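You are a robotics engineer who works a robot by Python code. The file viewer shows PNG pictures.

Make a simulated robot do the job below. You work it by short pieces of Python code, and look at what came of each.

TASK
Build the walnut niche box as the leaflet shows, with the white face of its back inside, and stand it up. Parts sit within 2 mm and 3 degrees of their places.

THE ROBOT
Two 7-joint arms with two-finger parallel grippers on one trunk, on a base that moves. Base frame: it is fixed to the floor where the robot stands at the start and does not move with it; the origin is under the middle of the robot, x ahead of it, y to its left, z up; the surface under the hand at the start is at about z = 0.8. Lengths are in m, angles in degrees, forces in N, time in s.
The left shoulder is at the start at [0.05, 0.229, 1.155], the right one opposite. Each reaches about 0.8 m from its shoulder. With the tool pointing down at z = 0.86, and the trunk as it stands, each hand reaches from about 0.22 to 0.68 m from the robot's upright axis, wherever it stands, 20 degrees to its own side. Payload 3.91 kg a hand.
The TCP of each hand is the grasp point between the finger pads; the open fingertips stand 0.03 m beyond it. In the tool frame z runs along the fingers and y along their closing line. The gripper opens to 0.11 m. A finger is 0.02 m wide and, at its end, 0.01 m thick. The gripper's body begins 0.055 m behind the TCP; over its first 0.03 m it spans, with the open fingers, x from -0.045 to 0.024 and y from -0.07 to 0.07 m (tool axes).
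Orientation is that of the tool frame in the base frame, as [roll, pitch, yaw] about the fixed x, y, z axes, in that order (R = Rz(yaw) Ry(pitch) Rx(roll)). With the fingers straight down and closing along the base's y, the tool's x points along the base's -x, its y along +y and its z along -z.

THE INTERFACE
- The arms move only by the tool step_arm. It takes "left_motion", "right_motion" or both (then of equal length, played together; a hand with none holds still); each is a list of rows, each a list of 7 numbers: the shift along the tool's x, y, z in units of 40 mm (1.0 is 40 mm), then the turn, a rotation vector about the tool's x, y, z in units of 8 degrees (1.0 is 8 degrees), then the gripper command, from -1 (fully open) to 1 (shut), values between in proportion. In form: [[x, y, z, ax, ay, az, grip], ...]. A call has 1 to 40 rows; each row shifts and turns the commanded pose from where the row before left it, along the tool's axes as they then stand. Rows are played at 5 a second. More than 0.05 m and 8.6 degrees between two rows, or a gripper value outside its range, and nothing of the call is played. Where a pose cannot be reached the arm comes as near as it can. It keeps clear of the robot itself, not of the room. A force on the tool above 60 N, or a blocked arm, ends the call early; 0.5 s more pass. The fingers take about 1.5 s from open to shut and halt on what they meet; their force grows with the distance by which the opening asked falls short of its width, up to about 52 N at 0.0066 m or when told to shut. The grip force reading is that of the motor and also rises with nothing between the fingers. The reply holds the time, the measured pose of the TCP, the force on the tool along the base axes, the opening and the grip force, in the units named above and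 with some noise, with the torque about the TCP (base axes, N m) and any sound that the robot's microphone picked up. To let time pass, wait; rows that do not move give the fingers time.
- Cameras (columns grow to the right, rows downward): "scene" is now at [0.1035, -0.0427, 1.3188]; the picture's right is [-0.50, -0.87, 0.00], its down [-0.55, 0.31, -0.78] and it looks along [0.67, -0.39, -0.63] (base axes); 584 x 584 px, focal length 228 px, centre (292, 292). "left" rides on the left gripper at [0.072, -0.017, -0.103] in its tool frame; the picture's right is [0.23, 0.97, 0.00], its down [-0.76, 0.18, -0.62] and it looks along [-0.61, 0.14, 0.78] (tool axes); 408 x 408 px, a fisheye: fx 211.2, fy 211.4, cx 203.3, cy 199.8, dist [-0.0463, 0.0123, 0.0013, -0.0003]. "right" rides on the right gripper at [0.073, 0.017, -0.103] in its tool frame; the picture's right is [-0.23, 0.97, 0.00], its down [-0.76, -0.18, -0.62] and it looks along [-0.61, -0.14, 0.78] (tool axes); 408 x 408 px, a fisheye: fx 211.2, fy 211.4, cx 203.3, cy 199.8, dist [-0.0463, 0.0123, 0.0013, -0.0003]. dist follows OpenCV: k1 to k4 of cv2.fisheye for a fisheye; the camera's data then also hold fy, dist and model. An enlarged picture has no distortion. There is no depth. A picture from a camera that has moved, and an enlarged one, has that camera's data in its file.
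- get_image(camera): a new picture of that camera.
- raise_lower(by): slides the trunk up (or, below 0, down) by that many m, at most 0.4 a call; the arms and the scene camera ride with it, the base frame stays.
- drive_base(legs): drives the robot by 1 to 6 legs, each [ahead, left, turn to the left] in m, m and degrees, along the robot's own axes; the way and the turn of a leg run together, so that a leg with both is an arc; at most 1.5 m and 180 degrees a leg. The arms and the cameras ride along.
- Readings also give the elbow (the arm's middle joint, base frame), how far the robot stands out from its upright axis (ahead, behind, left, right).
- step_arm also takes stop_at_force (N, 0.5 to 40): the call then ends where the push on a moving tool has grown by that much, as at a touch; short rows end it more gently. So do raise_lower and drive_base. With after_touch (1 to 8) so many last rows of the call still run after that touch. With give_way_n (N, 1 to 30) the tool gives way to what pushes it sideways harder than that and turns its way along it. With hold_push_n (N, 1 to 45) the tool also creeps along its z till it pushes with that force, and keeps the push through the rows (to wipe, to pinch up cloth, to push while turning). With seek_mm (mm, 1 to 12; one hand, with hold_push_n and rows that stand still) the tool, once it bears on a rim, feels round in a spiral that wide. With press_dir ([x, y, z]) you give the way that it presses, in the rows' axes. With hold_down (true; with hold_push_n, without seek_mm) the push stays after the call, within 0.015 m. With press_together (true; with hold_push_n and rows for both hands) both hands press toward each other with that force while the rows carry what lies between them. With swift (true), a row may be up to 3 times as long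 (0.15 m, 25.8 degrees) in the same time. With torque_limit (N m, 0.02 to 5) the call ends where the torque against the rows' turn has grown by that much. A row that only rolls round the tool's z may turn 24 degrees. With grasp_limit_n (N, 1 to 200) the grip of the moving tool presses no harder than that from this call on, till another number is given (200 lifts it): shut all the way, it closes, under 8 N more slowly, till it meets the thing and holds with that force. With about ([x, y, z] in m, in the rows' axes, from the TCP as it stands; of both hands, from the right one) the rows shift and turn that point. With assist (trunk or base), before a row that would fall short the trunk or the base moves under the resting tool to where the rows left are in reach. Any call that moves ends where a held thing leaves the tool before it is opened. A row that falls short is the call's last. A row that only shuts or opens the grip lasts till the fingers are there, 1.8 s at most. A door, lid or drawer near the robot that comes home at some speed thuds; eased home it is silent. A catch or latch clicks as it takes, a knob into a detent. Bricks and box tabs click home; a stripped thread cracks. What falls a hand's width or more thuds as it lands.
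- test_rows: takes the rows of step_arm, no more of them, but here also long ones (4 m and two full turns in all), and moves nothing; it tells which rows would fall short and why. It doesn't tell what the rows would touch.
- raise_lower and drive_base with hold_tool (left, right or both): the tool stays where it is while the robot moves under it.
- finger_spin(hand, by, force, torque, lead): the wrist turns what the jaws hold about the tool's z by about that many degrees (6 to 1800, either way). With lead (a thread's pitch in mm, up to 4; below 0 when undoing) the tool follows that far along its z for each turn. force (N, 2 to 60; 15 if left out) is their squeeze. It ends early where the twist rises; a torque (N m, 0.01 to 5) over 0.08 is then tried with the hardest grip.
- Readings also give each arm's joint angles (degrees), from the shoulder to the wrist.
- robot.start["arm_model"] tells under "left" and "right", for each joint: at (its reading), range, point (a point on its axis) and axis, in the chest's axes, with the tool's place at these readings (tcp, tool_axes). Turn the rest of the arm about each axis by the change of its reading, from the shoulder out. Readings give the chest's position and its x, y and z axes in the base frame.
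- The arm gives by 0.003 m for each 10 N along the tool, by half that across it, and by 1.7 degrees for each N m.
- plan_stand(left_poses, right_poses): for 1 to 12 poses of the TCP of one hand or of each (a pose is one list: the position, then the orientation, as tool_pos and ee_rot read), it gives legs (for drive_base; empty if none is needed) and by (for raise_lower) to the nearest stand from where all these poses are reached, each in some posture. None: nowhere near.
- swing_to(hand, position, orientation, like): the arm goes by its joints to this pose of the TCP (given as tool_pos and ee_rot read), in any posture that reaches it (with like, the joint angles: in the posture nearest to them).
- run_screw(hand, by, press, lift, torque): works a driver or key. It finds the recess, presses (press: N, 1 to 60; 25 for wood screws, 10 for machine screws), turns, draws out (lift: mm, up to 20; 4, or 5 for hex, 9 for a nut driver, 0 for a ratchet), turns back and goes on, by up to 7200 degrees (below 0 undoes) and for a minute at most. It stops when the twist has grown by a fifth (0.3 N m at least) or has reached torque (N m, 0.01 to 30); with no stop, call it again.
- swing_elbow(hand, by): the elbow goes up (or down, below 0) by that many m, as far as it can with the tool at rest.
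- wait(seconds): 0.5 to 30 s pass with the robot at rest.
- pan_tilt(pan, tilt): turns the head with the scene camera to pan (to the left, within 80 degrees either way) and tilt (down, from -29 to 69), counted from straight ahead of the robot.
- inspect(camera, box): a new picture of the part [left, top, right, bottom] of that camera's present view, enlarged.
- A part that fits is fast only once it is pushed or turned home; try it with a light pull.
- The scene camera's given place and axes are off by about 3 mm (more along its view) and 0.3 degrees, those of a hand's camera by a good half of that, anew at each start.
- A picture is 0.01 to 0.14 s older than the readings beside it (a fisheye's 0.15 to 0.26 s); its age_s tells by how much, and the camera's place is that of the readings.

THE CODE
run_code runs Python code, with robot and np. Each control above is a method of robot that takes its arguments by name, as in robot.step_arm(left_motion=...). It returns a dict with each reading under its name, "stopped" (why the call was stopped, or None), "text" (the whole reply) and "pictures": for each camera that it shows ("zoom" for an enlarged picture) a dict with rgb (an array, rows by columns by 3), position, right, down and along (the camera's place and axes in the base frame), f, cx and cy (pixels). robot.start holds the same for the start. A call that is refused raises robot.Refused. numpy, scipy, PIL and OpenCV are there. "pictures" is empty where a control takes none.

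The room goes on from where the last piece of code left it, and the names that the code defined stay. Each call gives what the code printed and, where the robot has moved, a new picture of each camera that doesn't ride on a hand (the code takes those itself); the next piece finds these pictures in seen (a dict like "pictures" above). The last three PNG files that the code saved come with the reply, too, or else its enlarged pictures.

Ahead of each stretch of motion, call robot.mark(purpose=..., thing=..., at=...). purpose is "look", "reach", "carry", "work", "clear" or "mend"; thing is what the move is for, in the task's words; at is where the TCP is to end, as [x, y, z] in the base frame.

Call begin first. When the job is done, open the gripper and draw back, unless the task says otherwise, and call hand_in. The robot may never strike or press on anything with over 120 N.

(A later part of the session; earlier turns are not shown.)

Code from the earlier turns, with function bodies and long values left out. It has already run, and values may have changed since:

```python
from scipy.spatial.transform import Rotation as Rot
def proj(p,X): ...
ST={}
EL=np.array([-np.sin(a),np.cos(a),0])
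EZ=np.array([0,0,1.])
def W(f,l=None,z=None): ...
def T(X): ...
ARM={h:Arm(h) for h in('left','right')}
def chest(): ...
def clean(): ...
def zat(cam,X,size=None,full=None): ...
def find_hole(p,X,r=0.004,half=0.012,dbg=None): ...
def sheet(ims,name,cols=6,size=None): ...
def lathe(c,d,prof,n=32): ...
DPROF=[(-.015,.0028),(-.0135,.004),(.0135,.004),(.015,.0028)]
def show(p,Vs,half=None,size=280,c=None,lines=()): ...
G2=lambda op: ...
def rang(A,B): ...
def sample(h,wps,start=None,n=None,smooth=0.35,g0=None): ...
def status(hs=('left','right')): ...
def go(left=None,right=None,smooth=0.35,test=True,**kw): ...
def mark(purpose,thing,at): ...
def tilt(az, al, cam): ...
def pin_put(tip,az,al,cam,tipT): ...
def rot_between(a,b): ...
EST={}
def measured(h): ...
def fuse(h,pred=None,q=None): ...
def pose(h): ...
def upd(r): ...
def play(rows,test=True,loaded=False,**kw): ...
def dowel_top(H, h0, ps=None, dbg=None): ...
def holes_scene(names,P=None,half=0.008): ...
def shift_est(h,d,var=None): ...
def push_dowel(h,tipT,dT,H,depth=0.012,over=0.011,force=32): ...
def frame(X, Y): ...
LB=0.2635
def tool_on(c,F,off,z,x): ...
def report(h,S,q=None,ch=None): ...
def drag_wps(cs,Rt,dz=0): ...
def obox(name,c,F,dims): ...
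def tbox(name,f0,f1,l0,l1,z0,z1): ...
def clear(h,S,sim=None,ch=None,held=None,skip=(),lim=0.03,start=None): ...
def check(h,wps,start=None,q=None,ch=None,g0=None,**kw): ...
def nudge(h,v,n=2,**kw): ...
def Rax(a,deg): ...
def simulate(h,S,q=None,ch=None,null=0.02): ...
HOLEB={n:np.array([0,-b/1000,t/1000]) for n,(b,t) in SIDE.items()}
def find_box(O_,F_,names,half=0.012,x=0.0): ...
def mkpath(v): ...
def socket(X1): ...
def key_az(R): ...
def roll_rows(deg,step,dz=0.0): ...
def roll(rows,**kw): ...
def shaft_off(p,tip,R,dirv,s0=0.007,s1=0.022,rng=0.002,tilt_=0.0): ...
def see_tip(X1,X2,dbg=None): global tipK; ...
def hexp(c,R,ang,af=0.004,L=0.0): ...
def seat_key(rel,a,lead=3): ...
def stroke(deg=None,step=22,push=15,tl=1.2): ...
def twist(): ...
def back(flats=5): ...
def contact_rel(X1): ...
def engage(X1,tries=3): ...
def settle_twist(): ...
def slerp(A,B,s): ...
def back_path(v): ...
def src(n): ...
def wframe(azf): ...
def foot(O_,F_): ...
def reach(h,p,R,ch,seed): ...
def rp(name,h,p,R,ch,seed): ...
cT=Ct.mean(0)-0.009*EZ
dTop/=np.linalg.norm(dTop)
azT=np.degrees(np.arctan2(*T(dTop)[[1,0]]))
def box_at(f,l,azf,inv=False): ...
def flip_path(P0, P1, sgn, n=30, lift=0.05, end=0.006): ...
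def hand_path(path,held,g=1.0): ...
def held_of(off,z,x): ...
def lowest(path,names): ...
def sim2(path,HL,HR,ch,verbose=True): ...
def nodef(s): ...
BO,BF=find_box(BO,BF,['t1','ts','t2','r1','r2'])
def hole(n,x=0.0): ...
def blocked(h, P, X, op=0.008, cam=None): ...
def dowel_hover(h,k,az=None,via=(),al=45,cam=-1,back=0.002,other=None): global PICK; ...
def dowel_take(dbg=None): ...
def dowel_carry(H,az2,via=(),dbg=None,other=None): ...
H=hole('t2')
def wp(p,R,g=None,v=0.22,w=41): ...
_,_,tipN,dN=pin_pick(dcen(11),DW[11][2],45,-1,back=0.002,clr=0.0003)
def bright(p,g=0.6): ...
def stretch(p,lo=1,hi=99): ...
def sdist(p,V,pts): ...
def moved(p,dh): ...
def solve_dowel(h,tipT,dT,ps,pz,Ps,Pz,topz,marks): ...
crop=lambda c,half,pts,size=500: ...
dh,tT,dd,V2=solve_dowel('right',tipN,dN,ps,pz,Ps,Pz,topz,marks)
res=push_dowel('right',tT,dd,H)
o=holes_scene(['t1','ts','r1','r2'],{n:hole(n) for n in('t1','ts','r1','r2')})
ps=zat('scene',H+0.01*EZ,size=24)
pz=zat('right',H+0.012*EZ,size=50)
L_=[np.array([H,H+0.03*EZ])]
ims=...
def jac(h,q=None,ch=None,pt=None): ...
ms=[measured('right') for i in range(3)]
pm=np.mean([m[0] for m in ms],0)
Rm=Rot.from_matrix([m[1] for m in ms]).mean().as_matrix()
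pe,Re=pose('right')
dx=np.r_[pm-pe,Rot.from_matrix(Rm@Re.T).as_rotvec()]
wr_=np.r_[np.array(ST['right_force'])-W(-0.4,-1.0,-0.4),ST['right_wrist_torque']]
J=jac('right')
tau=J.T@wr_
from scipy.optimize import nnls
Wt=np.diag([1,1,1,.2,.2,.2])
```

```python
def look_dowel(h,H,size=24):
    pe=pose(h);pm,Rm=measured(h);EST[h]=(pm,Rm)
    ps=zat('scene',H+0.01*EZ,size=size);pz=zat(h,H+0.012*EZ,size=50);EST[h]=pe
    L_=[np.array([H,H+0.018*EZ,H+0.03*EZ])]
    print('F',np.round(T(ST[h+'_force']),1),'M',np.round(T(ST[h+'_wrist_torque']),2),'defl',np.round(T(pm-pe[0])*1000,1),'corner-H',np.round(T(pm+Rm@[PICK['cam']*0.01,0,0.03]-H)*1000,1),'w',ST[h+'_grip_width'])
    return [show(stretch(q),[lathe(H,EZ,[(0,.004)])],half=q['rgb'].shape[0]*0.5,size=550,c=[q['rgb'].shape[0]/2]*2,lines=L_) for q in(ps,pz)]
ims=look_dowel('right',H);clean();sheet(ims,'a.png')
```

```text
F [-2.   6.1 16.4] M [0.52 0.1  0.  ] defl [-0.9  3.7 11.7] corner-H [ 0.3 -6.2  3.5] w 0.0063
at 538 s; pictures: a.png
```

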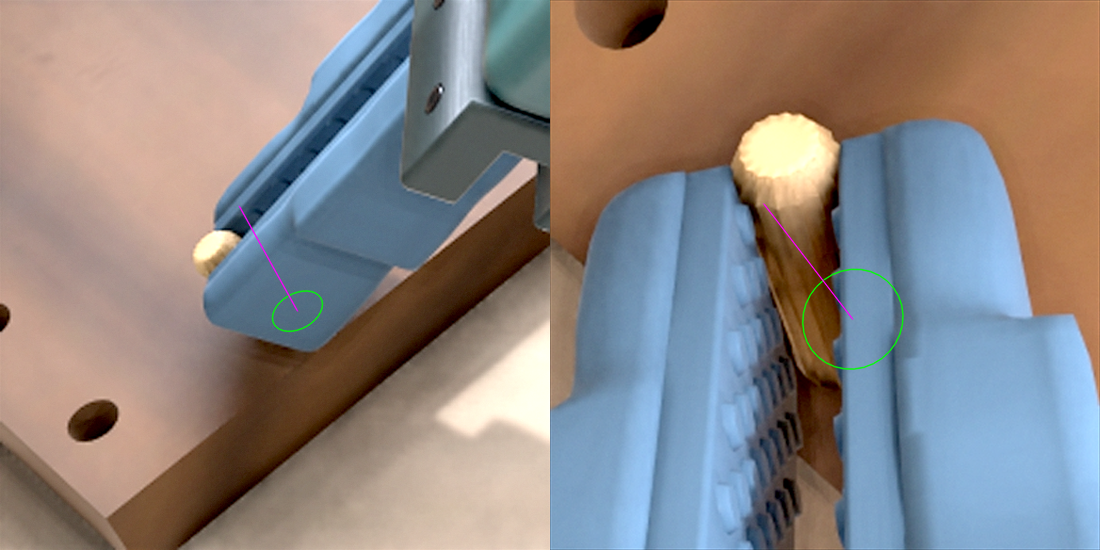

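```python
BO2,BF2=find_box(BO,BF,['t1','ts','r1','r2'],half=0.014)
print(np.round(T(BO2+BF2@HOLEB['t2']-H)*1000,1))
BO,BF=BO2,BF2;H=hole('t2');ims=look_dowel('right',H,size=36);clean();sheet(ims,'a.png')
```

```text
box seen ['r1', 'r2'] err 0.02 O [755.1 216.1 818. ] turn 0.24
[ 0.3 -0.3  0. ]
F [-2.   6.1 16.4] M [0.52 0.1  0.  ] defl [-0.9  3.7 11.7] corner-H [-0.  -5.9  3.5] w 0.0063
at 538 s; pictures: a.png
```

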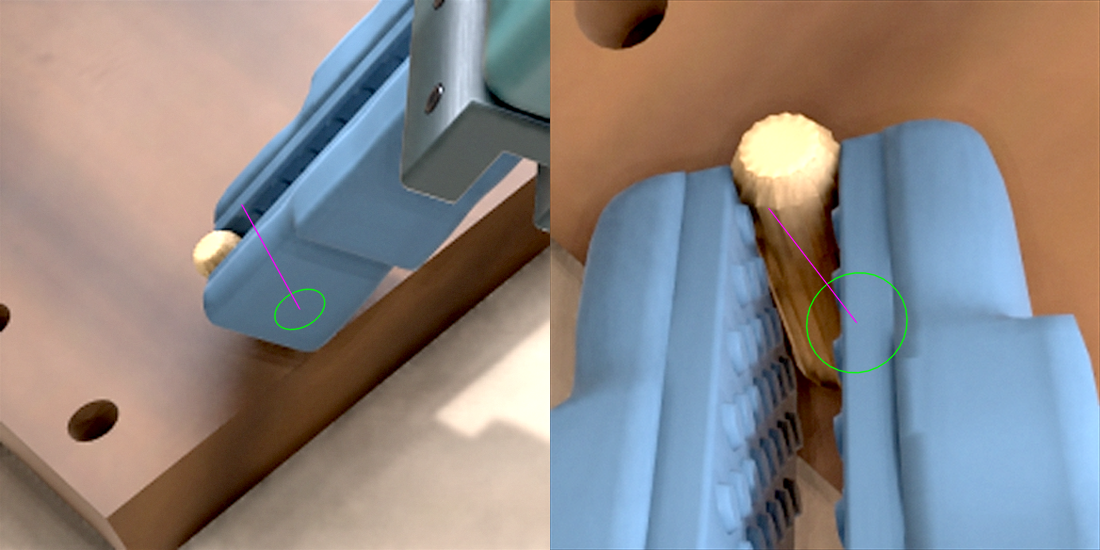

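```python
pe=pose('right');EST['right']=(pm,Rm)
ps=zat('scene',H+0.01*EZ,size=36);pz=zat('right',H+0.012*EZ,size=50)
cs=[ps['rgb'].shape[0]/2]*2;cz=[pz['rgb'].shape[0]/2]*2
Ps=crop(cs,cs[0],[(193,258),(200,272),(210,278),(240,238),(222,229)],550);Pz=crop(cz,cz[0],[(757-550,205),(775-550,275),(797-550,355),(805-550,378),(825-550,386),(838-550,386)],550);topz=crop(cz,cz[0],[(787-550,143)],550)[0]
marks=[]
for n in('r1','r2'):
    q=zat('right',hole(n),size=68);h_=find_hole(q,hole(n),half=0.01);marks.append((hole(n),h_['X']));print(np.round(T(h_['X']-hole(n))*1000,2))
d0=Rax([0,1,0],-35)@dN;print(T(Rm@d0));top0=tipN-0.03*dN
if T(Rm@d0)[1]>0: d0=Rax([0,1,0],35)@dN
dh,tT,dd,V2=solve_dowel('right',top0+0.03*d0,d0,ps,pz,Ps,Pz,topz,marks)
dh,tT,dd,V2=solve_dowel('right',tT,dd,ps,pz,Ps,Pz,topz,marks)
print('tip in tool',np.round(tT*1000,1),'top',np.round((tT-0.03*dd)*1000,1),'axis',np.round(dd,3),'tip-H',np.round(T(pm+dh+Rm@tT-H)*1000,1))
EST['right']=pe
ims=[show(stretch(ps),[V2],half=130,size=550,c=proj(ps,H+0.01*EZ)[0]),show(stretch(moved(pz,dh)),[V2,lathe(H,EZ,[(0,.004)])],half=204,size=550,c=cz)]
clean();sheet(ims,'a.png')
```

```text
[-1.05 -0.97  0.  ]
[-0.91 -0.9   0.  ]
[ 0.0628 -0.5525 -0.8311]
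hand [ 0.72  1.3  -0.72] top in hand [2.72 0.64 2.13] axis [ 0.089 -0.482 -0.871] rms 2.08
hand [ 0.83  1.1  -0.37] top in hand [-0.06 -0.02  0.22] axis [ 0.069 -0.442 -0.894] rms 1.83
tip in tool [-17.2   1.5  37.2] top [11.5  0.6 28.3] axis [-0.955  0.029  0.294] tip-H [ 1.8 -4.4 -7.1]
at 538 s; pictures: a.png
```

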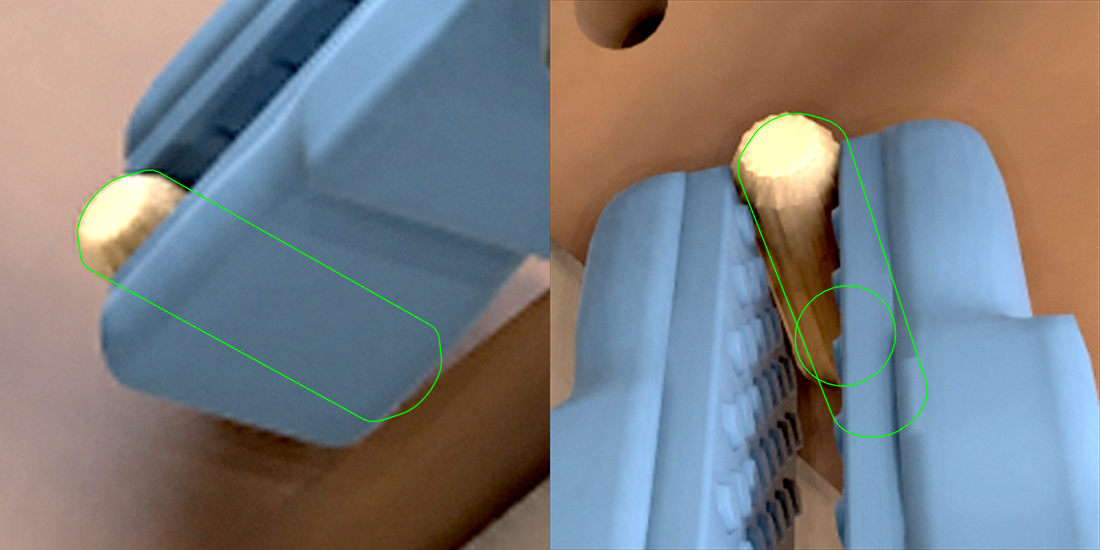

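```python
mark('mend','dowel',pose('right')[0])
nudge('right',W(0.0003,-0.004,0),n=3);ims=look_dowel('right',H);clean();sheet(ims,'a.png')
```

```text
F [-0.4  3.  14.9] M [0.39 0.02 0.02] defl [-0.6  2.3  8.2] corner-H [  0.8 -11.5  -0.1] w 0.0063
at 539 s; pictures: scene, a.png
```

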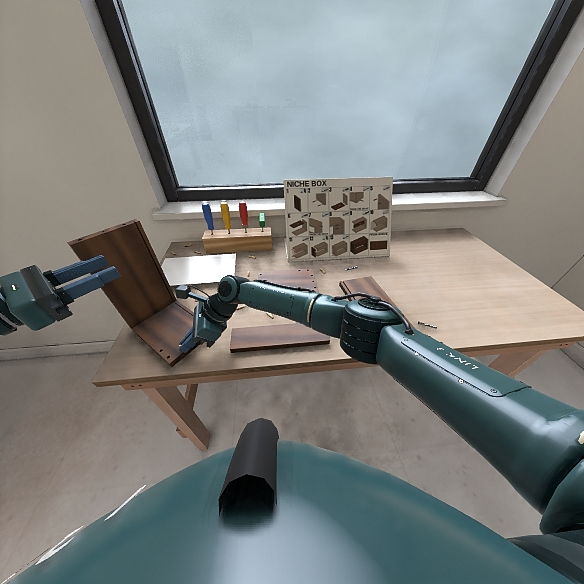

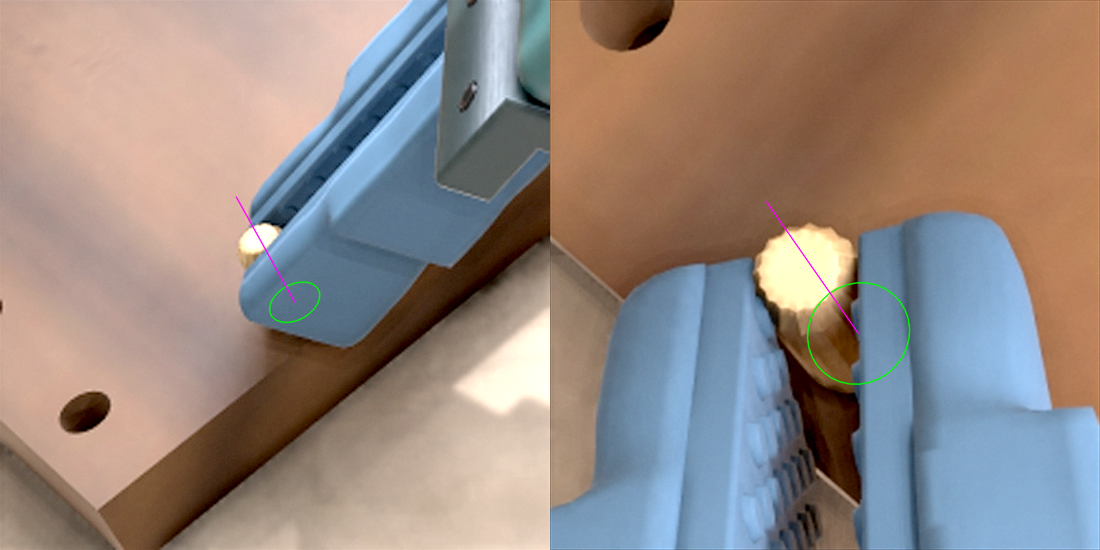

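```python
p1,R1=pose('right');mark('clear','dowel',p1+0.035*EZ)
v=R1.T@EZ/0.04;g=G2(0.02)
play({'right':[[0,0,0,0,0,0,g]]+[list(v*d)+[0,0,0,g] for d in(0.004,0.006,0.01,0.012,0.008)]},test=False,loaded=True);upd(robot.wait(seconds=0.5));fuse('right')
BO,BF=find_box(BO,BF,['t1','ts','r1','r2'],half=0.008);H=hole('t2');dbg=[];print(dowel_top(H,0.018,dbg=dbg));status(['right'])
pz=zat('right',H+0.012*EZ,size=50);dbg.append(show(pz,[lathe(H,EZ,[(0,.004),(.0165,.004),(.018,.0028)])],half=204,size=400,c=(204,204)))
clean();sheet(dbg,'a.png',size=500)
```

```text
box seen ['t1', 'ts', 'r1', 'r2'] err 0.11 O [755.6 216.  818. ] turn -0.09
0.018399999999999948
right T [561.8 109.7 879.4] z [-0.153  0.688 -0.709] x [-0.093  0.705  0.704] F [ 0.8 -1.   0.8] M [ 0.   -0.01 -0.02] w 0.0198 gf 0.1 q [70, -9, -84, 49, 106, -55, 125] el [ 0.42 -0.26  1.05]
at 543 s; pictures: scene, a.png
```

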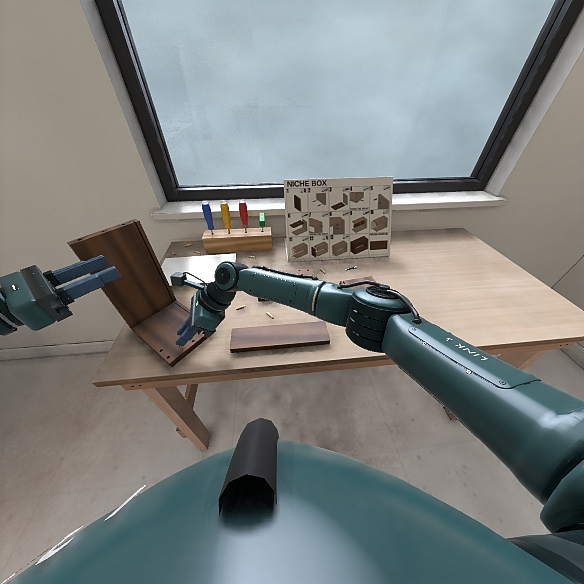

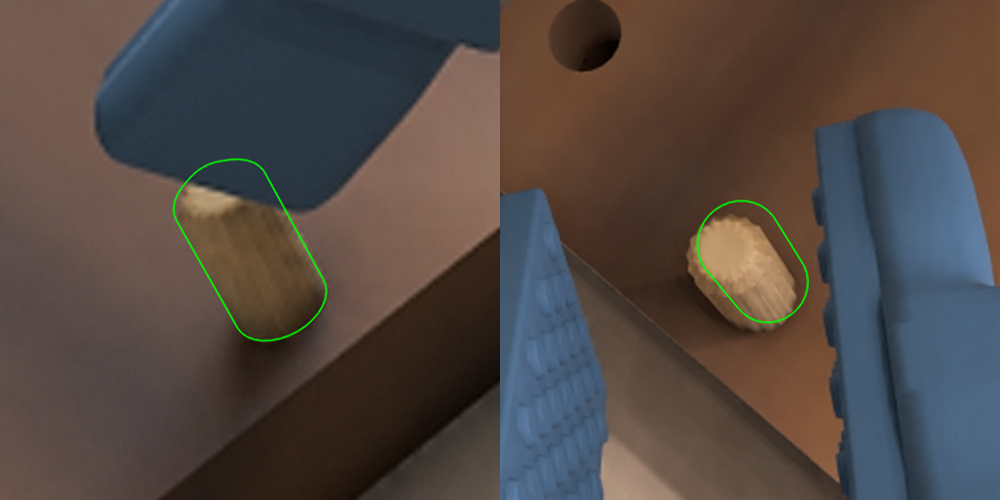

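```python
p1,R1=pose('right');tbox('d1',*(T(H)[0]+np.array([-.004,.004])),*(T(H)[1]+np.array([-.004,.004])),.818,.836)
dbg=dowel_hover('right',10,via=[wp(p1+0.02*EZ-0.02*EL,R1,v=0.15)])
assert np.linalg.norm(PICK['off'])<0.003
dowel_take();H=hole('t1')
def dowel_over(H,az2,via=(),other=None):
    h=PICK['h'];p1,R1=pose(h);p2,R2=pin_put(H+0.009*EZ,az2,PICK['al'],PICK['cam'],PICK['tipT'])
    w=[wp(p1+0.05*EZ,R1,v=0.15)]+list(via)+[wp(p2+0.04*EZ,R2),wp(p2,R2,v=0.08)]
    S=sample(h,w);s=report(h,S);o=clear(h,S[1:],None,lim=0.015)
    mark('carry','dowel',p2-0.021*EZ);go(**{h:w},**(other or {}));upd(robot.wait(seconds=0.5));print('w',ST[h+'_grip_width'])
def dowel_pics(H):
    h=PICK['h'];p1,R1=pose(h);tip=p1+R1@PICK['tipT'];d=R1@PICK['dT'];V=lathe(tip-0.015*d,d,DPROF)
    ps=zat('scene',tip+0.012*EZ,size=32);pz=zat(h,tip+0.015*EZ,size=60);cs=proj(ps,tip+0.011*EZ)[0];cz=proj(pz,tip+0.017*EZ)[0]
    PICK.update(ps=ps,pz=pz,cs=cs,cz=cz,hs=0.024*ps['f']/np.linalg.norm(tip-ps['position']),hz=80)
    return [show(stretch(q),Vs,half=hf,size=500,c=c) for Vs in([],[V,lathe(H,EZ,[(0,.004)])]) for q,hf,c in((ps,PICK['hs'],cs),(pz,80,cz))]
dowel_over(H,95);status(['right']);ims=dowel_pics(H);clean();sheet(dbg,'b.png');sheet(ims,'a.png',cols=2)
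```

```text
right n 20 err 0.0 margin 16 elbow z min 1.05 q end [78, 42, -108, 101, 26, -44, 77]
right clear: finger-table 12@18, finger-rail 14@18
hand offset [ 0.12 -0.25  0.2 ]
taken: F [-0.1  0.2  0. ] w 0.0064 gf 52.1
right n 22 err 0.0 margin 18 elbow z min 1.04 q end [67, -5, -78, 47, 101, -55, 122]
right clear: all > 15
w 0.0063
right T [607.1  70.1 870.3] z [-0.065  0.707 -0.704] x [-0.062  0.702  0.71 ] F [ 0.5  0.2 -0.7] M [-0.04 -0.01  0.01] w 0.0063 gf 52.1 q [70, -5, -83, 47, 107, -53, 121] el [ 0.42 -0.29  1.05]
at 555 s; pictures: scene, b.png, a.png
```

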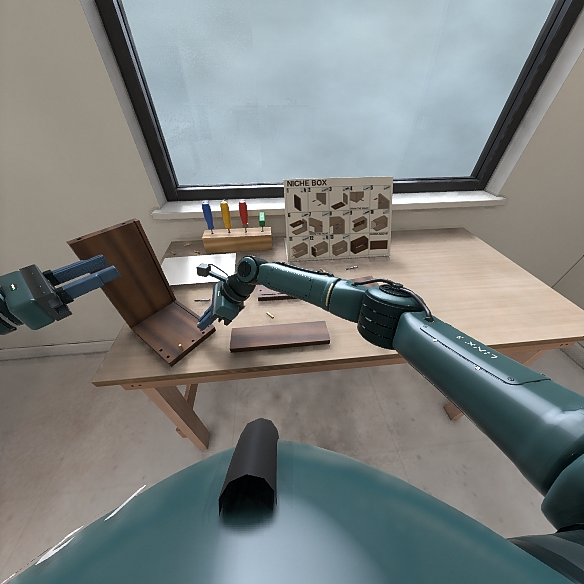

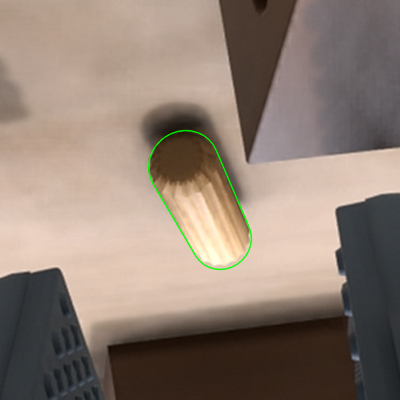

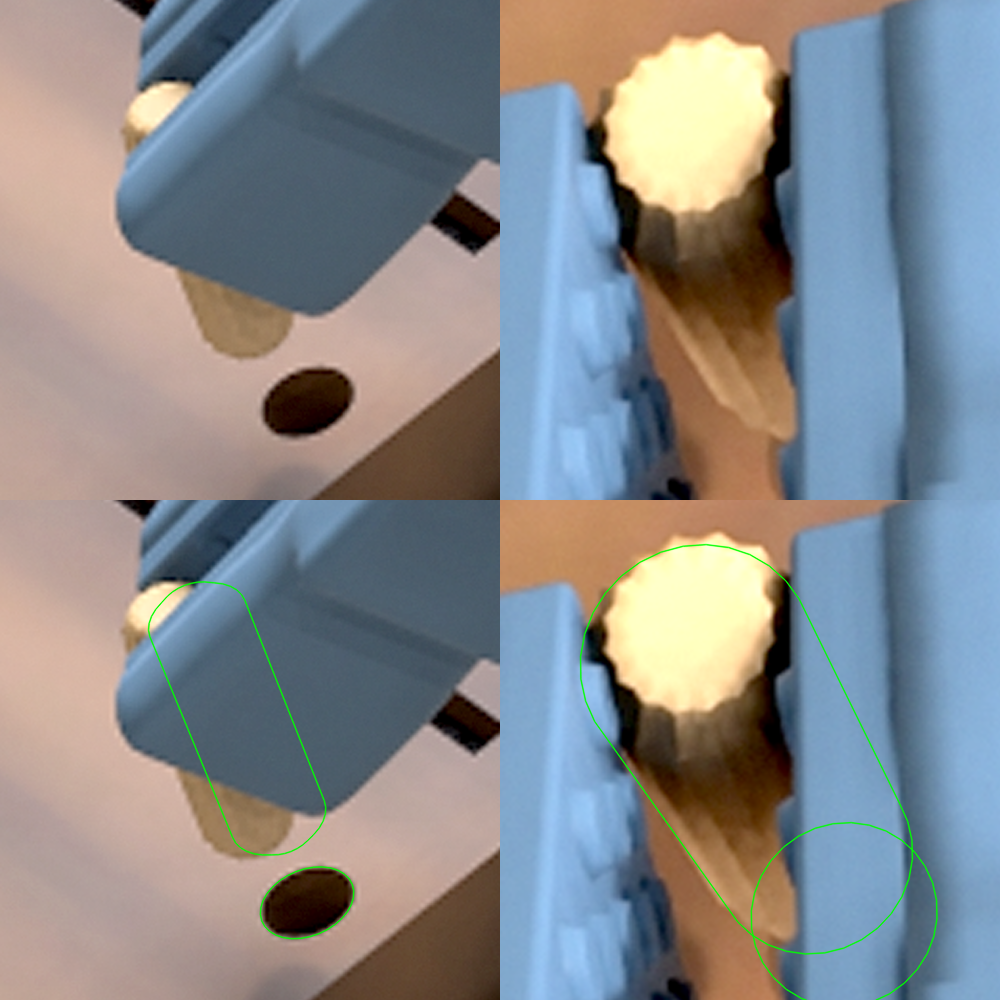

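```python
def hand_marks(h,Xs,half=0.01):
    out=[]
    for X in Xs:
        q=zat(h,X,size=68);uv=proj(q,X)[0]
        if not(40<uv[0]<368 and 40<uv[1]<368): continue
        h_=find_hole(q,X,half=half)
        if h_ and h_['rms']<0.0001 and h_['s']>15 and 0.0033<h_['r']<0.0044: out.append((X,h_['X']));print('mark',np.round(T(h_['X']-X)*1000,2))
    return out
def dowel_solve(H,Ps,Pz,topz,marks):
    P=PICK;h=P['h'];ps,pz=P['ps'],P['pz']
    dh,tT,dd,V2=solve_dowel(h,P['tipT'],P['dT'],ps,pz,crop(P['cs'],P['hs'],Ps) if len(Ps) else [],crop(P['cz'],P['hz'],Pz) if len(Pz) else [],crop(P['cz'],P['hz'],[topz])[0] if topz else None,marks)
    p1,R1=pose(h);print('tip-H',np.round(T(p1+dh+R1@tT-H)*1000,2));P['sol']=(dh,tT,dd)
    return [show(stretch(ps),[V2],half=P['hs'],size=500,c=P['cs']),show(stretch(moved(pz,dh)),[V2,lathe(H,EZ,[(0,.004)])],half=80,size=500,c=P['cz'])]
marks=hand_marks('right',[hole(n) for n in('ts','r1','r2')])
ims=dowel_solve(H,[(122,135),(128,103),(150,84),(175,81),(177,267),(195,320),(215,348),(245,358),(275,350),(292,322)],[(128,256),(170,325),(218,398),(250,425),(285,440)],(190,123),marks)
clean();sheet(ims,'a.png')
```

```text
mark [ 0.59 -1.99  0.  ]
mark [ 0.89 -2.    0.  ]
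mark [ 0.79 -2.    0.  ]
hand [-0.42  1.42  0.8 ] top in hand [0.66 0.19 0.34] axis [-0.022 -0.002 -1.   ] rms 0.71
tip-H [-0.53  1.64 10.85]
at 555 s; pictures: a.png
```

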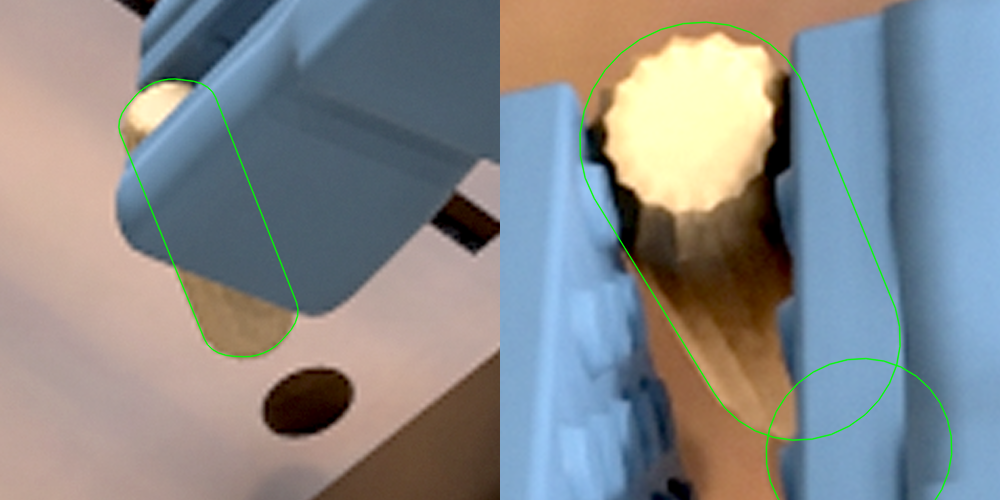

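```python
def push2(H,depth=0.012,Fmax=21,comp=0.00055):
    h=PICK['h'];dh,tT,dd=PICK['sol'];shift_est(h,dh,0.0003**2)
    p1,R1=pose(h);R2=rot_between(R1@dd,-EZ)@R1;p2=H-R2@tT;F0=T(ST[h+'_force'])*0.5
    mark('work','dowel',p2-depth*EZ)
    go(**{h:[wp(p2+0.0035*EZ,R2,v=0.03),wp(p2+0.001*EZ,R2,v=0.02),wp(p2-0.006*EZ,R2,v=0.012)]},smooth=0.2,loaded=True)
    for i in range(8):
        F=T(ST[h+'_force'])-F0;m=T(measured(h)[0]-p2);cmd=T(pose(h)[0]-p2);print('F',np.round(F,1),'at',np.round(m*1000,1),'cmd',np.round(cmd*1000,1))
        deep=0.5*(-m[2])+0.5*(-cmd[2]-F[2]*comp)
        if ST['stopped'] or F[2]>Fmax or deep>depth+0.001: break
        if F[2]>9 and deep<0.002: print('not entering');return False
        lat=m*[1,1,0];lat=-0.6*lat*(np.linalg.norm(lat)>0.0015)
        nudge(h,W(lat)-0.0045*EZ,n=2)
    return True
ok=push2(H);ims=look_dowel('right',H);clean();sheet(ims,'a.png')
```

```text
F [-0.  -1.5  4.9] at [-0.6  0.  -4.1] cmd [ 0.  0. -6.]
F [-2.  -4.4 11. ] at [-0.1 -1.8 -7.2] cmd [  0.    0.  -10.5]
F [-4.3 -7.4 14.6] at [ 0.7 -0.6 -8.3] cmd [  0.    1.1 -15. ]
F [-3.5 -6.1 14.6] at [  1.1  -0.8 -11. ] cmd [  0.    1.1 -19.5]
F [-2.7 -6.8 19.6] at [  0.3  -1.4 -14. ] cmd [  0.    1.1 -24. ]
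F [-2.5 -6.7 19.2] M [0.38 0.09 0.07] defl [ 0.2 -2.5 10. ] corner-H [  1.5 -11.6   0.5] w 0.0058
at 559 s; pictures: scene, a.png
```

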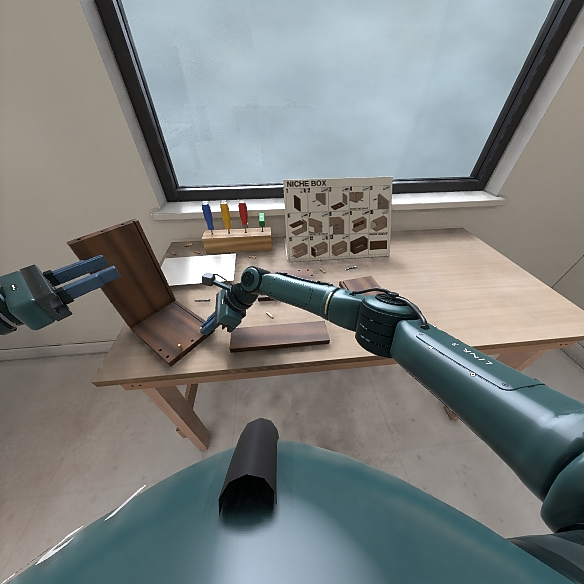

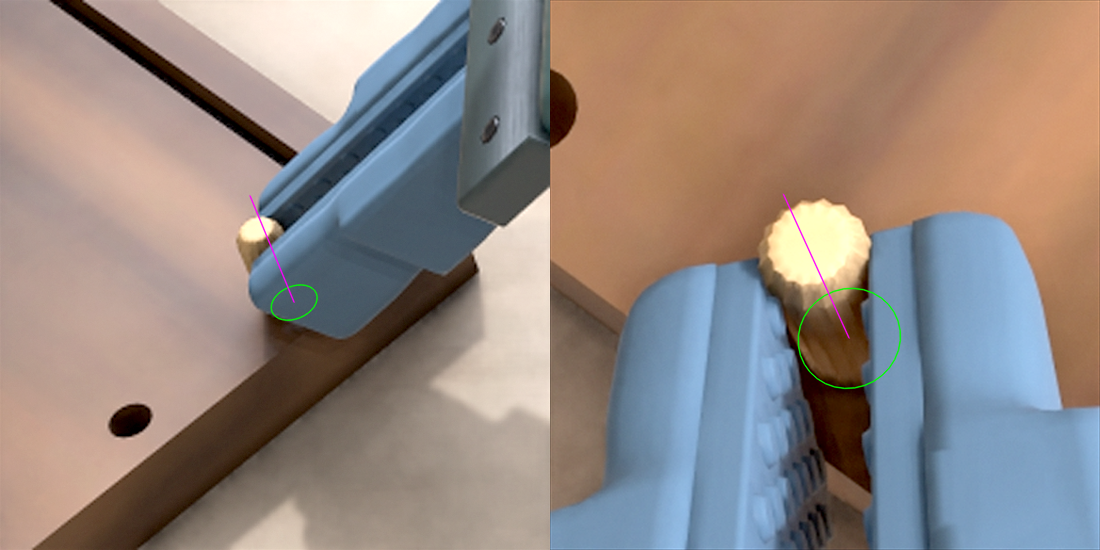

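```python
def let_go(h,rise=(0.004,0.006,0.01,0.012,0.01),op=0.02,back=0.0):
    p1,R1=pose(h);mark('clear','dowel',p1+sum(rise)*EZ);hz=R1[:,2]*[1,1,0];hz/=max(np.linalg.norm(hz),1e-6)
    g=G2(op);rows=[[0,0,0,0,0,0,g]]+[list(R1.T@(EZ*d-hz*back*d/sum(rise))/0.04)+[0,0,0,g] for d in rise]
    play({h:rows},test=False,loaded=True);fuse(h)
let_go('right',rise=(0.004,0.006,0.012,0.018,0.012),back=0.004)
BO,BF=find_box(BO,BF,['ts','r1','r2'],half=0.008);dbg=[]
print([round(dowel_top(hole(n),0.018,dbg=dbg)*1000,1) for n in('t1','t2')]);status(['right'])
clean();sheet(dbg,'a.png',size=450)
```

```text
box seen ['ts', 'r1', 'r2'] err 0.09 O [757.3 219.1 818. ] turn 0.13
[np.float64(20.6), np.float64(18.0)]
right T [605.6  66.2 888.8] z [-0.047  0.708 -0.705] x [-0.083  0.7    0.709] F [0.6 0.4 0.1] M [ 0.02 -0.02  0.  ] w 0.0197 gf 0.1 q [71, -2, -83, 52, 106, -52, 124] el [ 0.43 -0.3   1.06]
at 562 s; pictures: scene, a.png
```

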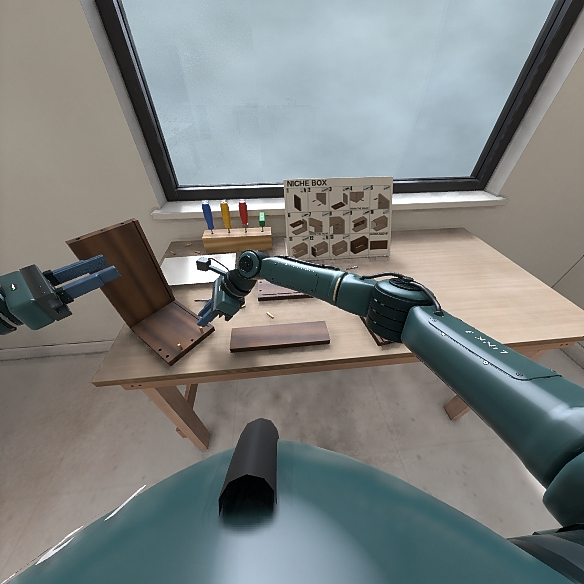

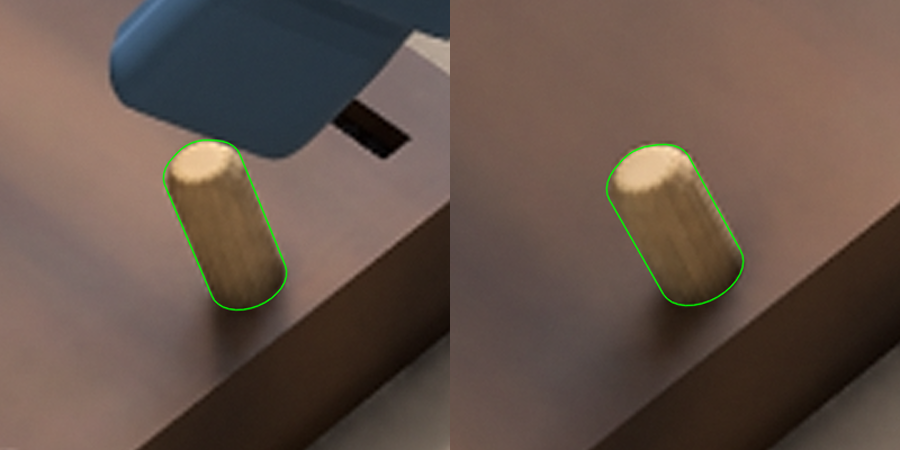

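```python
def top_press(h,H,h0,goal,F=24,corner=None,comp=0.0005,cpl=0.00014):
    p1,R1=pose(h);corner=np.array([-0.01*np.sign(R1[2,0]),0,0.03]) if corner is None else np.array(corner);hz=R1[:,2]*[1,1,0];hz/=max(np.linalg.norm(hz),1e-6)
    p2=H+h0*EZ-R1@corner;mark('work','dowel',p2-(h0-goal)*EZ)
    go(**{h:[wp(p2+0.004*EZ,R1,1.0,v=0.06)]},smooth=0.2)
    go(**{h:[wp(p2,R1,v=0.03),wp(p2-(h0-goal+F*comp)*EZ-hz*cpl*F,R1,v=0.02)]},smooth=0.1,loaded=True)
    print('pressed F',np.round(T(ST[h+'_force']),1),'at',np.round(T(measured(h)[0]-p2)*1000,1));return p2,R1
H=hole('t1');p2,R2=top_press('right',H,0.0206,0.018)
ps=zat('scene',H+0.012*EZ,size=32);clean();sheet([show(stretch(ps),[lathe(H,EZ,[(0,.004),(.0165,.004),(.018,.0028)])],half=130,size=500,c=proj(ps,H+0.012*EZ)[0])],'a.png')
```

```text
pressed F [-2.5  0.3 20.7] at [ 0.5 -0.5 -2.6]
at 564 s; pictures: scene, a.png
```

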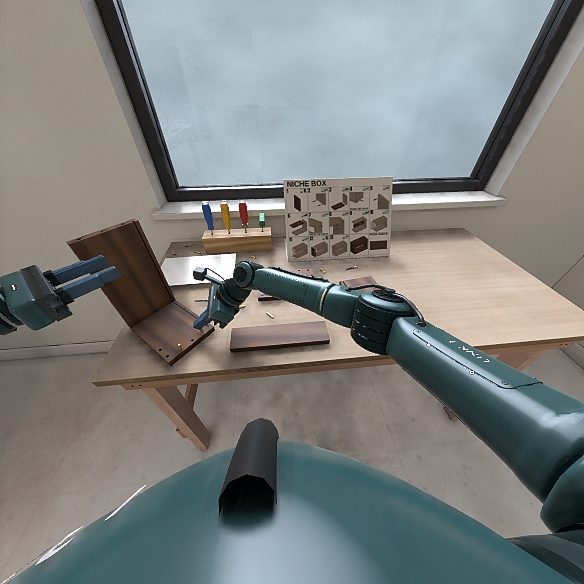

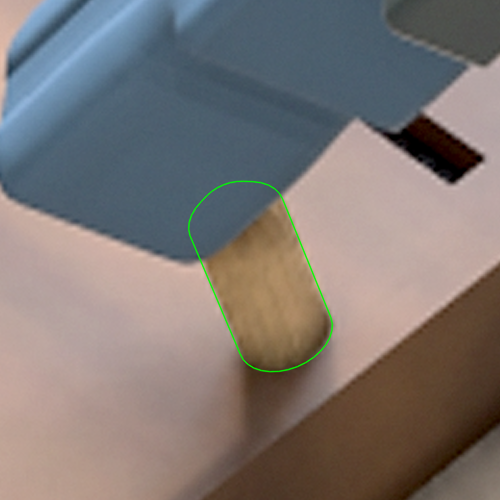

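```python
DT=[LB,0.1213,0.018]
Ft=frame(-dTop,np.cross(EZ,dTop));print(T(Ft.T))
p1,R1=pose('right');Rt=tilt(azT,42,-1);c2=cT-0.117*dTop;d=drag_wps([cT,c2],Rt)
w_a=[wp(p2+0.02*EZ,R2,v=0.08),wp(p2+0.07*EZ-0.06*EL,R2),wp(d[0]['p']+0.05*EZ,Rt,G2(0.065)),wp(d[0]['p']+0.004*EZ,Rt,v=0.1)]
s=check('right',w_a);q_=s['q'][-1];s=check('right',[d[1]],start=(d[0]['p'],Rt),q=q_,skip=('top',));q_=s['q'][-1]
obox('top',c2,Ft,DT);cH=W(0.54,-0.13,1.08);FH=frame(-EL,EZ)
for sx in(1,-1):
    pg,Rg=tool_on(c2,Ft,[LB/2-0.04,0,0],[-1,0,0],[0,sx,0]);Rm=slerp(Rt,Rg,0.55)
    wr=[wp(d[1]['p']+0.05*EZ,Rt,v=0.12),wp(pg-0.085*Rg[:,2]+0.07*EZ,Rm,G2(0.05)),wp(pg-0.085*Rg[:,2],Rg),wp(pg,Rg)]
    print('camera side',sx);s=check('right',wr,start=(d[1]['p'],Rt),q=q_,g0=G2(0.065),lim=0.02);print(np.round(s['q'][::3]).astype(int).tolist())
    pR,RR=tool_on(cH,FH,[LB/2-0.04,0,0],[-1,0,0],[0,sx,0])
    s=check('right',[wp(pg+0.12*EZ,Rg),wp(pR-0.06*EL,RR),wp(pR,RR)],start=(pg,Rg),q=s['q'][-1],skip=('top',),lim=0.02);print(np.round(s['q'][::3]).astype(int).tolist())
obox('top',cT,Ft,DT)
```

```text
[[-0.9879 -0.1549  0.    ]
 [-0.1549  0.9879  0.    ]
 [ 0.      0.     -1.    ]]
right n 23 err 0.0 margin 16 elbow z min 1.04 q end [74, 60, -98, 94, 47, -35, 49]
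right clear: finger-top 4@22, finger-xA 10@0, finger-table 22@22
right n 5 err 0.0 margin 27 elbow z min 1.1 q end [65, 78, -96, 117, 30, -36, 61]
right clear: finger-table 18@0
camera side 1
right n 18 err 327.0 margin 0 elbow z min 0.95 q end [139, 147, -147, 115, 10, 17, 105]
right clear: finger-top 7@0, finger-table 8@17, body-top 15@17
[[65, 78, -95, 118, 32, -37, 60], [66, 87, -93, 125, 36, -33, 63], [76, 102, -118, 131, -22, -14, 128], [110, 133, -147, 129, -21, 8, 122], [122, 147, -147, 120, -6, 20, 114], [132, 147, -147, 116, 11, 23, 105]]
right n 20 err 309.8 margin 0 elbow z min 0.95 q end [-48, 147, 1, 102, 71, 81, 172]
right clear: finger-table 13@0
[[139, 147, -147, 117, 12, 15, 105], [135, 143, -147, 130, 27, 0, 104], [128, 115, -147, 132, 34, -3, 136], [-13, 108, -21, 126, 61, 22, 150], [-37, 147, -15, 115, 71, 64, 172], [-45, 147, -12, 104, 69, 83, 172], [-48, 147, -2, 102, 70, 83, 172]]
camera side -1
right n 18 err 0.0 margin 5 elbow z min 1.06 q end [37, 72, -107, 105, -83, -70, 59]
right clear: finger-top 7@0, finger-table 8@17, body-top 15@17
[[65, 78, -95, 118, 32, -37, 60], [67, 85, -94, 127, 27, -42, 57], [55, 95, -102, 138, -20, -46, 69], [43, 96, -114, 137, -62, -61, 75], [36, 84, -116, 122, -80, -75, 67], [34, 75, -112, 108, -87, -77, 60]]
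right n 20 err 239.3 margin 0 elbow z min 1.07 q end [-48, 147, 1, 102, -109, -81, 172]
right clear: finger-table 13@0
[[37, 75, -106, 108, -83, -69, 58], [44, 92, -99, 128, -77, -54, 55], [50, 98, -89, 131, -78, -23, 79], [7, 99, -35, 126, -145, -14, 172], [-37, 147, -15, 115, -108, -64, 172], [-45, 147, -12, 104, -111, -83, 172], [-48, 147, -2, 102, -110, -83, 172]]
at 564 s; pictures: none, as the robot has not moved
```

```python
def elbow_set(h,p,R,q,z,ch=None):
    # follow the self-motion until the elbow is at height z
    c,C=ch or chest();A=ARM[h];q=np.array(q,float)
    for i in range(200):
        pc,Rc,P,Ax=A.fk(q);e=z-(c+C@P[3])[2]
        if abs(e)<0.003: break
        J=np.vstack([np.cross(Ax,pc-P).T,Ax.T]);n=np.linalg.svd(J)[2][-1];de=(A.fk(q+n)[2][3]-P[3])[2]
        if abs(de)<1e-5: break
        q=A.ik(C.T@(p-c),C.T@R,q+n*np.sign(de*e)*1.5,it=5,null=0)[0]
    return q
obox('top',c2,Ft,DT)
for ez in(0.92,0.97):
  q0=elbow_set('right',d[0]['p'],Rt,[74,60,-98,94,47,-35,49],ez);print('elbow',ez,np.round(q0))
  q_=simulate('right',sample('right',[d[1]],start=(d[0]['p'],Rt)),q0)['q'][-1]
  for sx in(1,-1):
    pg,Rg=tool_on(c2,Ft,[LB/2-0.04,0,0],[-1,0,0],[0,sx,0]);Rm=slerp(Rt,Rg,0.55)
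    wr=[wp(d[1]['p']+0.05*EZ,Rt,v=0.12),wp(pg-0.085*Rg[:,2]+0.07*EZ,Rm,G2(0.05)),wp(pg-0.085*Rg[:,2],Rg),wp(pg,Rg)]
    print('camera side',sx);s=check('right',wr,start=(d[1]['p'],Rt),q=q_,g0=G2(0.065),lim=0.005);print(np.round(s['q'][::3]).astype(int).tolist())
    pR,RR=tool_on(cH,FH,[LB/2-0.04,0,0],[-1,0,0],[0,sx,0])
    s=check('right',[wp(pg+0.08*EZ,Rg),wp(pR,RR)],start=(pg,Rg),q=s['q'][-1],skip=('top',),lim=0.005);print(np.round(s['q'][::3]).astype(int).tolist())
obox('top',cT,Ft,DT)
```

```text
elbow 0.92 [ 22.  35. -15.  94.  35. -64.   6.]
camera side 1
right n 18 err 0.0 margin 13 elbow z min 0.87 q end [-27, 3, 25, 105, 116, -34, -15]
right clear: all > 5
[[-4, 47, -4, 118, 38, -62, 15], [-12, 49, 7, 125, 45, -61, 20], [-38, 36, 28, 131, 62, -45, 15], [-50, 20, 35, 129, 95, -36, -6], [-43, 6, 33, 118, 113, -40, -17], [-33, 0, 30, 108, 120, -39, -18]]
right n 18 err 0.0 margin 14 elbow z min 0.87 q end [40, 47, -34, 99, 139, -61, 111]
right clear: all > 5
[[-28, 5, 24, 108, 115, -31, -12], [-39, 38, 14, 125, 101, -4, 33], [-46, 75, 15, 130, 123, 5, 53], [-9, 82, -11, 126, 135, -14, 69], [24, 68, -29, 116, 130, -39, 94], [37, 52, -33, 104, 137, -56, 106]]
camera side -1
right n 18 err 0.0 margin 5 elbow z min 0.89 q end [-32, 16, 15, 105, -36, 23, -34]
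right clear: all > 5
[[-4, 47, -4, 118, 38, -62, 15], [-11, 53, 2, 127, 36, -62, 16], [-42, 47, 16, 138, 12, -43, 6], [-60, 30, 21, 137, -11, -14, -8], [-52, 17, 20, 122, -28, 13, -23], [-39, 13, 20, 108, -34, 28, -36]]
right n 18 err 0.0 margin 6 elbow z min 0.9 q end [-60, 134, 32, 99, 42, 62, 48]
right clear: all > 5
[[-33, 18, 15, 108, -36, 20, -33], [-41, 41, 13, 125, -28, 1, -16], [-43, 71, 14, 130, -9, -3, 3], [-46, 95, 20, 126, 17, 10, 12], [-50, 115, 24, 116, 30, 32, 27], [-57, 130, 30, 104, 39, 54, 42]]
elbow 0.97 [ 29.  47. -33.  94.  41. -55.  19.]
camera side 1
right n 18 err 327.0 margin 0 elbow z min 0.95 q end [139, 147, -147, 115, 10, 17, 105]
right clear: all > 5
[[6, 67, -25, 118, 39, -49, 35], [-7, 80, -14, 125, 41, -39, 50], [25, 101, -72, 131, -47, -20, 158], [110, 132, -147, 129, -13, 8, 114], [121, 147, -147, 120, -1, 20, 109], [132, 147, -147, 116, 11, 23, 105]]
right n 18 err 385.1 margin 0 elbow z min 0.95 q end [130, 39, -147, 106, 60, 69, 172]
right clear: all > 5
[[139, 147, -147, 117, 12, 15, 105], [135, 140, -147, 129, 28, 1, 108], [132, 111, -147, 132, 26, -3, 148], [132, 88, -147, 128, 14, 7, 172], [143, 68, -147, 124, 37, 29, 172], [133, 45, -147, 110, 55, 59, 172]]
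camera side -1
right n 18 err 0.0 margin 5 elbow z min 1.03 q end [-12, 68, -48, 105, -95, -53, 59]
right clear: all > 5
[[6, 67, -25, 118, 39, -49, 35], [-2, 78, -20, 127, 32, -47, 42], [-22, 100, -29, 138, -25, -50, 81], [-27, 98, -47, 137, -61, -68, 79], [-27, 83, -50, 122, -83, -68, 66], [-19, 73, -49, 108, -97, -62, 60]]
right n 18 err 239.3 margin 0 elbow z min 1.04 q end [-48, 147, 1, 102, -109, -81, 172]
right clear: all > 5
[[-12, 71, -47, 108, -93, -54, 58], [-12, 88, -43, 125, -79, -48, 59], [-5, 95, -37, 130, -78, -24, 84], [-36, 99, 8, 126, -139, -13, 170], [-42, 147, -6, 116, -106, -61, 172], [-46, 147, -1, 106, -109, -76, 172]]
at 564 s; pictures: none, as the robot has not moved
```

```python
def corner_grip(c,F,be,sx):
    b=np.radians(be);z=[-np.cos(b),np.sin(b),0];x=np.array([np.sin(b),np.cos(b),0])*sx
    return tool_on(c,F,[LB/2-0.036,-0.06065+0.040,0],z,x)
obox('top',c2,Ft,DT)
for ez in(1.1,1.0):
  q0=elbow_set('right',d[0]['p'],Rt,[74,60,-98,94,47,-35,49],ez);print('elbow',ez,np.round(q0))
  q_=simulate('right',sample('right',[d[1]],start=(d[0]['p'],Rt)),q0)['q'][-1]
  for be in(40,):
   for sx in(1,-1):
    pg,Rg=corner_grip(c2,Ft,be,sx);Rm=slerp(Rt,Rg,0.55)
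    wr=[wp(d[1]['p']+0.05*EZ,Rt,v=0.12),wp(pg-0.075*Rg[:,2]+0.07*EZ,Rm,G2(0.05)),wp(pg-0.085*Rg[:,2],Rg),wp(pg,Rg)]
    print('camera side',sx,be);s=check('right',wr,start=(d[1]['p'],Rt),q=q_,g0=G2(0.065),lim=0.015);print(np.round(s['q'][::3]).astype(int).tolist())
    pR,RR=corner_grip(cH,FH,be,sx)
    s=check('right',[wp(pg+0.08*EZ,Rg),wp(pR,RR)],start=(pg,Rg),q=s['q'][-1],skip=('top',),lim=0.005);print(np.round(s['q'][::3]).astype(int).tolist())
obox('top',cT,Ft,DT)
```

```text
elbow 1.1 [ 72.  60. -97.  94.  46. -35.  49.]
camera side 1 40
right n 17 err 142.3 margin 0 elbow z min 0.9 q end [165, 147, -147, 83, 122, -76, -10]
right clear: finger-top 3@11, finger-table 13@16
[[65, 78, -94, 118, 32, -37, 59], [68, 88, -93, 122, 50, -31, 49], [74, 101, -108, 115, 141, -18, -32], [110, 111, -143, 101, 164, -44, -48], [157, 147, -147, 82, 125, -81, -16], [164, 147, -147, 82, 123, -77, -11]]
right n 18 err 427.9 margin 0 elbow z min 0.9 q end [170, 147, -147, 110, 150, -63, 95]
right clear: all > 5
[[164, 147, -147, 85, 123, -75, -8], [165, 147, -147, 97, 122, -75, 14], [170, 147, -147, 98, 122, -81, 39], [170, 147, -147, 99, 128, -82, 61], [170, 147, -147, 102, 136, -78, 79], [170, 147, -147, 107, 146, -68, 92]]
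camera side -1 40
right n 21 err 0.0 margin 17 elbow z min 1.08 q end [50, 73, -115, 80, -134, -69, 106]
right clear: finger-top -0@14, finger-table 13@20, body-top 14@20
[[65, 78, -94, 118, 32, -37, 59], [66, 86, -93, 124, 31, -36, 53], [62, 97, -103, 126, -27, -21, 82], [66, 103, -119, 119, -103, -29, 130], [58, 97, -122, 104, -122, -53, 128], [52, 85, -122, 87, -130, -72, 116], [49, 76, -118, 77, -135, -76, 107]]
right n 18 err 188.3 margin 0 elbow z min 1.09 q end [100, 30, -147, 89, -105, -104, 172]
right clear: all > 5
[[51, 76, -114, 83, -135, -68, 107], [60, 86, -109, 97, -148, -59, 128], [66, 81, -107, 96, -156, -62, 158], [91, 68, -135, 94, -145, -72, 172], [100, 49, -147, 91, -127, -88, 172], [100, 35, -147, 90, -111, -101, 172]]
elbow 1.0 [ 36.  53. -46.  94.  43. -50.  26.]
camera side 1 40
right n 17 err 0.0 margin 22 elbow z min 1.01 q end [-13, 64, -26, 80, 6, 59, 131]
right clear: finger-top 3@11, finger-table 13@16
[[18, 74, -41, 118, 37, -44, 44], [16, 87, -39, 122, 51, -33, 45], [-27, 119, -32, 115, 68, 30, 57], [-34, 110, -37, 101, 52, 57, 81], [-35, 76, -14, 82, 15, 65, 120], [-15, 65, -24, 79, 7, 60, 130]]
right n 18 err 188.3 margin 0 elbow z min 1.02 q end [100, 30, -147, 89, 75, 104, 172]
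right clear: all > 5
[[-15, 66, -24, 83, 8, 57, 130], [-20, 80, -20, 96, 17, 55, 139], [5, 76, -35, 96, 5, 58, 172], [90, 68, -133, 94, 34, 71, 172], [100, 49, -147, 91, 53, 88, 172], [100, 35, -147, 90, 69, 101, 172]]
camera side -1 40
right n 21 err 0.0 margin 17 elbow z min 1.06 q end [21, 74, -77, 80, -147, -64, 113]
right clear: finger-top -0@14, finger-table 13@20, body-top 14@20
[[18, 74, -41, 118, 37, -44, 44], [16, 83, -40, 124, 35, -39, 46], [12, 98, -57, 126, -38, -24, 97], [14, 102, -75, 119, -94, -41, 127], [11, 96, -79, 104, -116, -58, 125], [11, 86, -78, 87, -134, -70, 119], [17, 77, -77, 77, -146, -71, 113]]
right n 18 err 188.3 margin 0 elbow z min 1.07 q end [100, 30, -147, 89, -105, -104, 172]
right clear: all > 5
[[21, 76, -77, 83, -146, -63, 113], [28, 86, -75, 97, -151, -58, 130], [38, 81, -75, 96, -163, -60, 163], [91, 68, -135, 94, -145, -72, 172], [100, 49, -147, 91, -127, -88, 172], [100, 35, -147, 90, -111, -101, 172]]
at 564 s; pictures: none, as the robot has not moved
```

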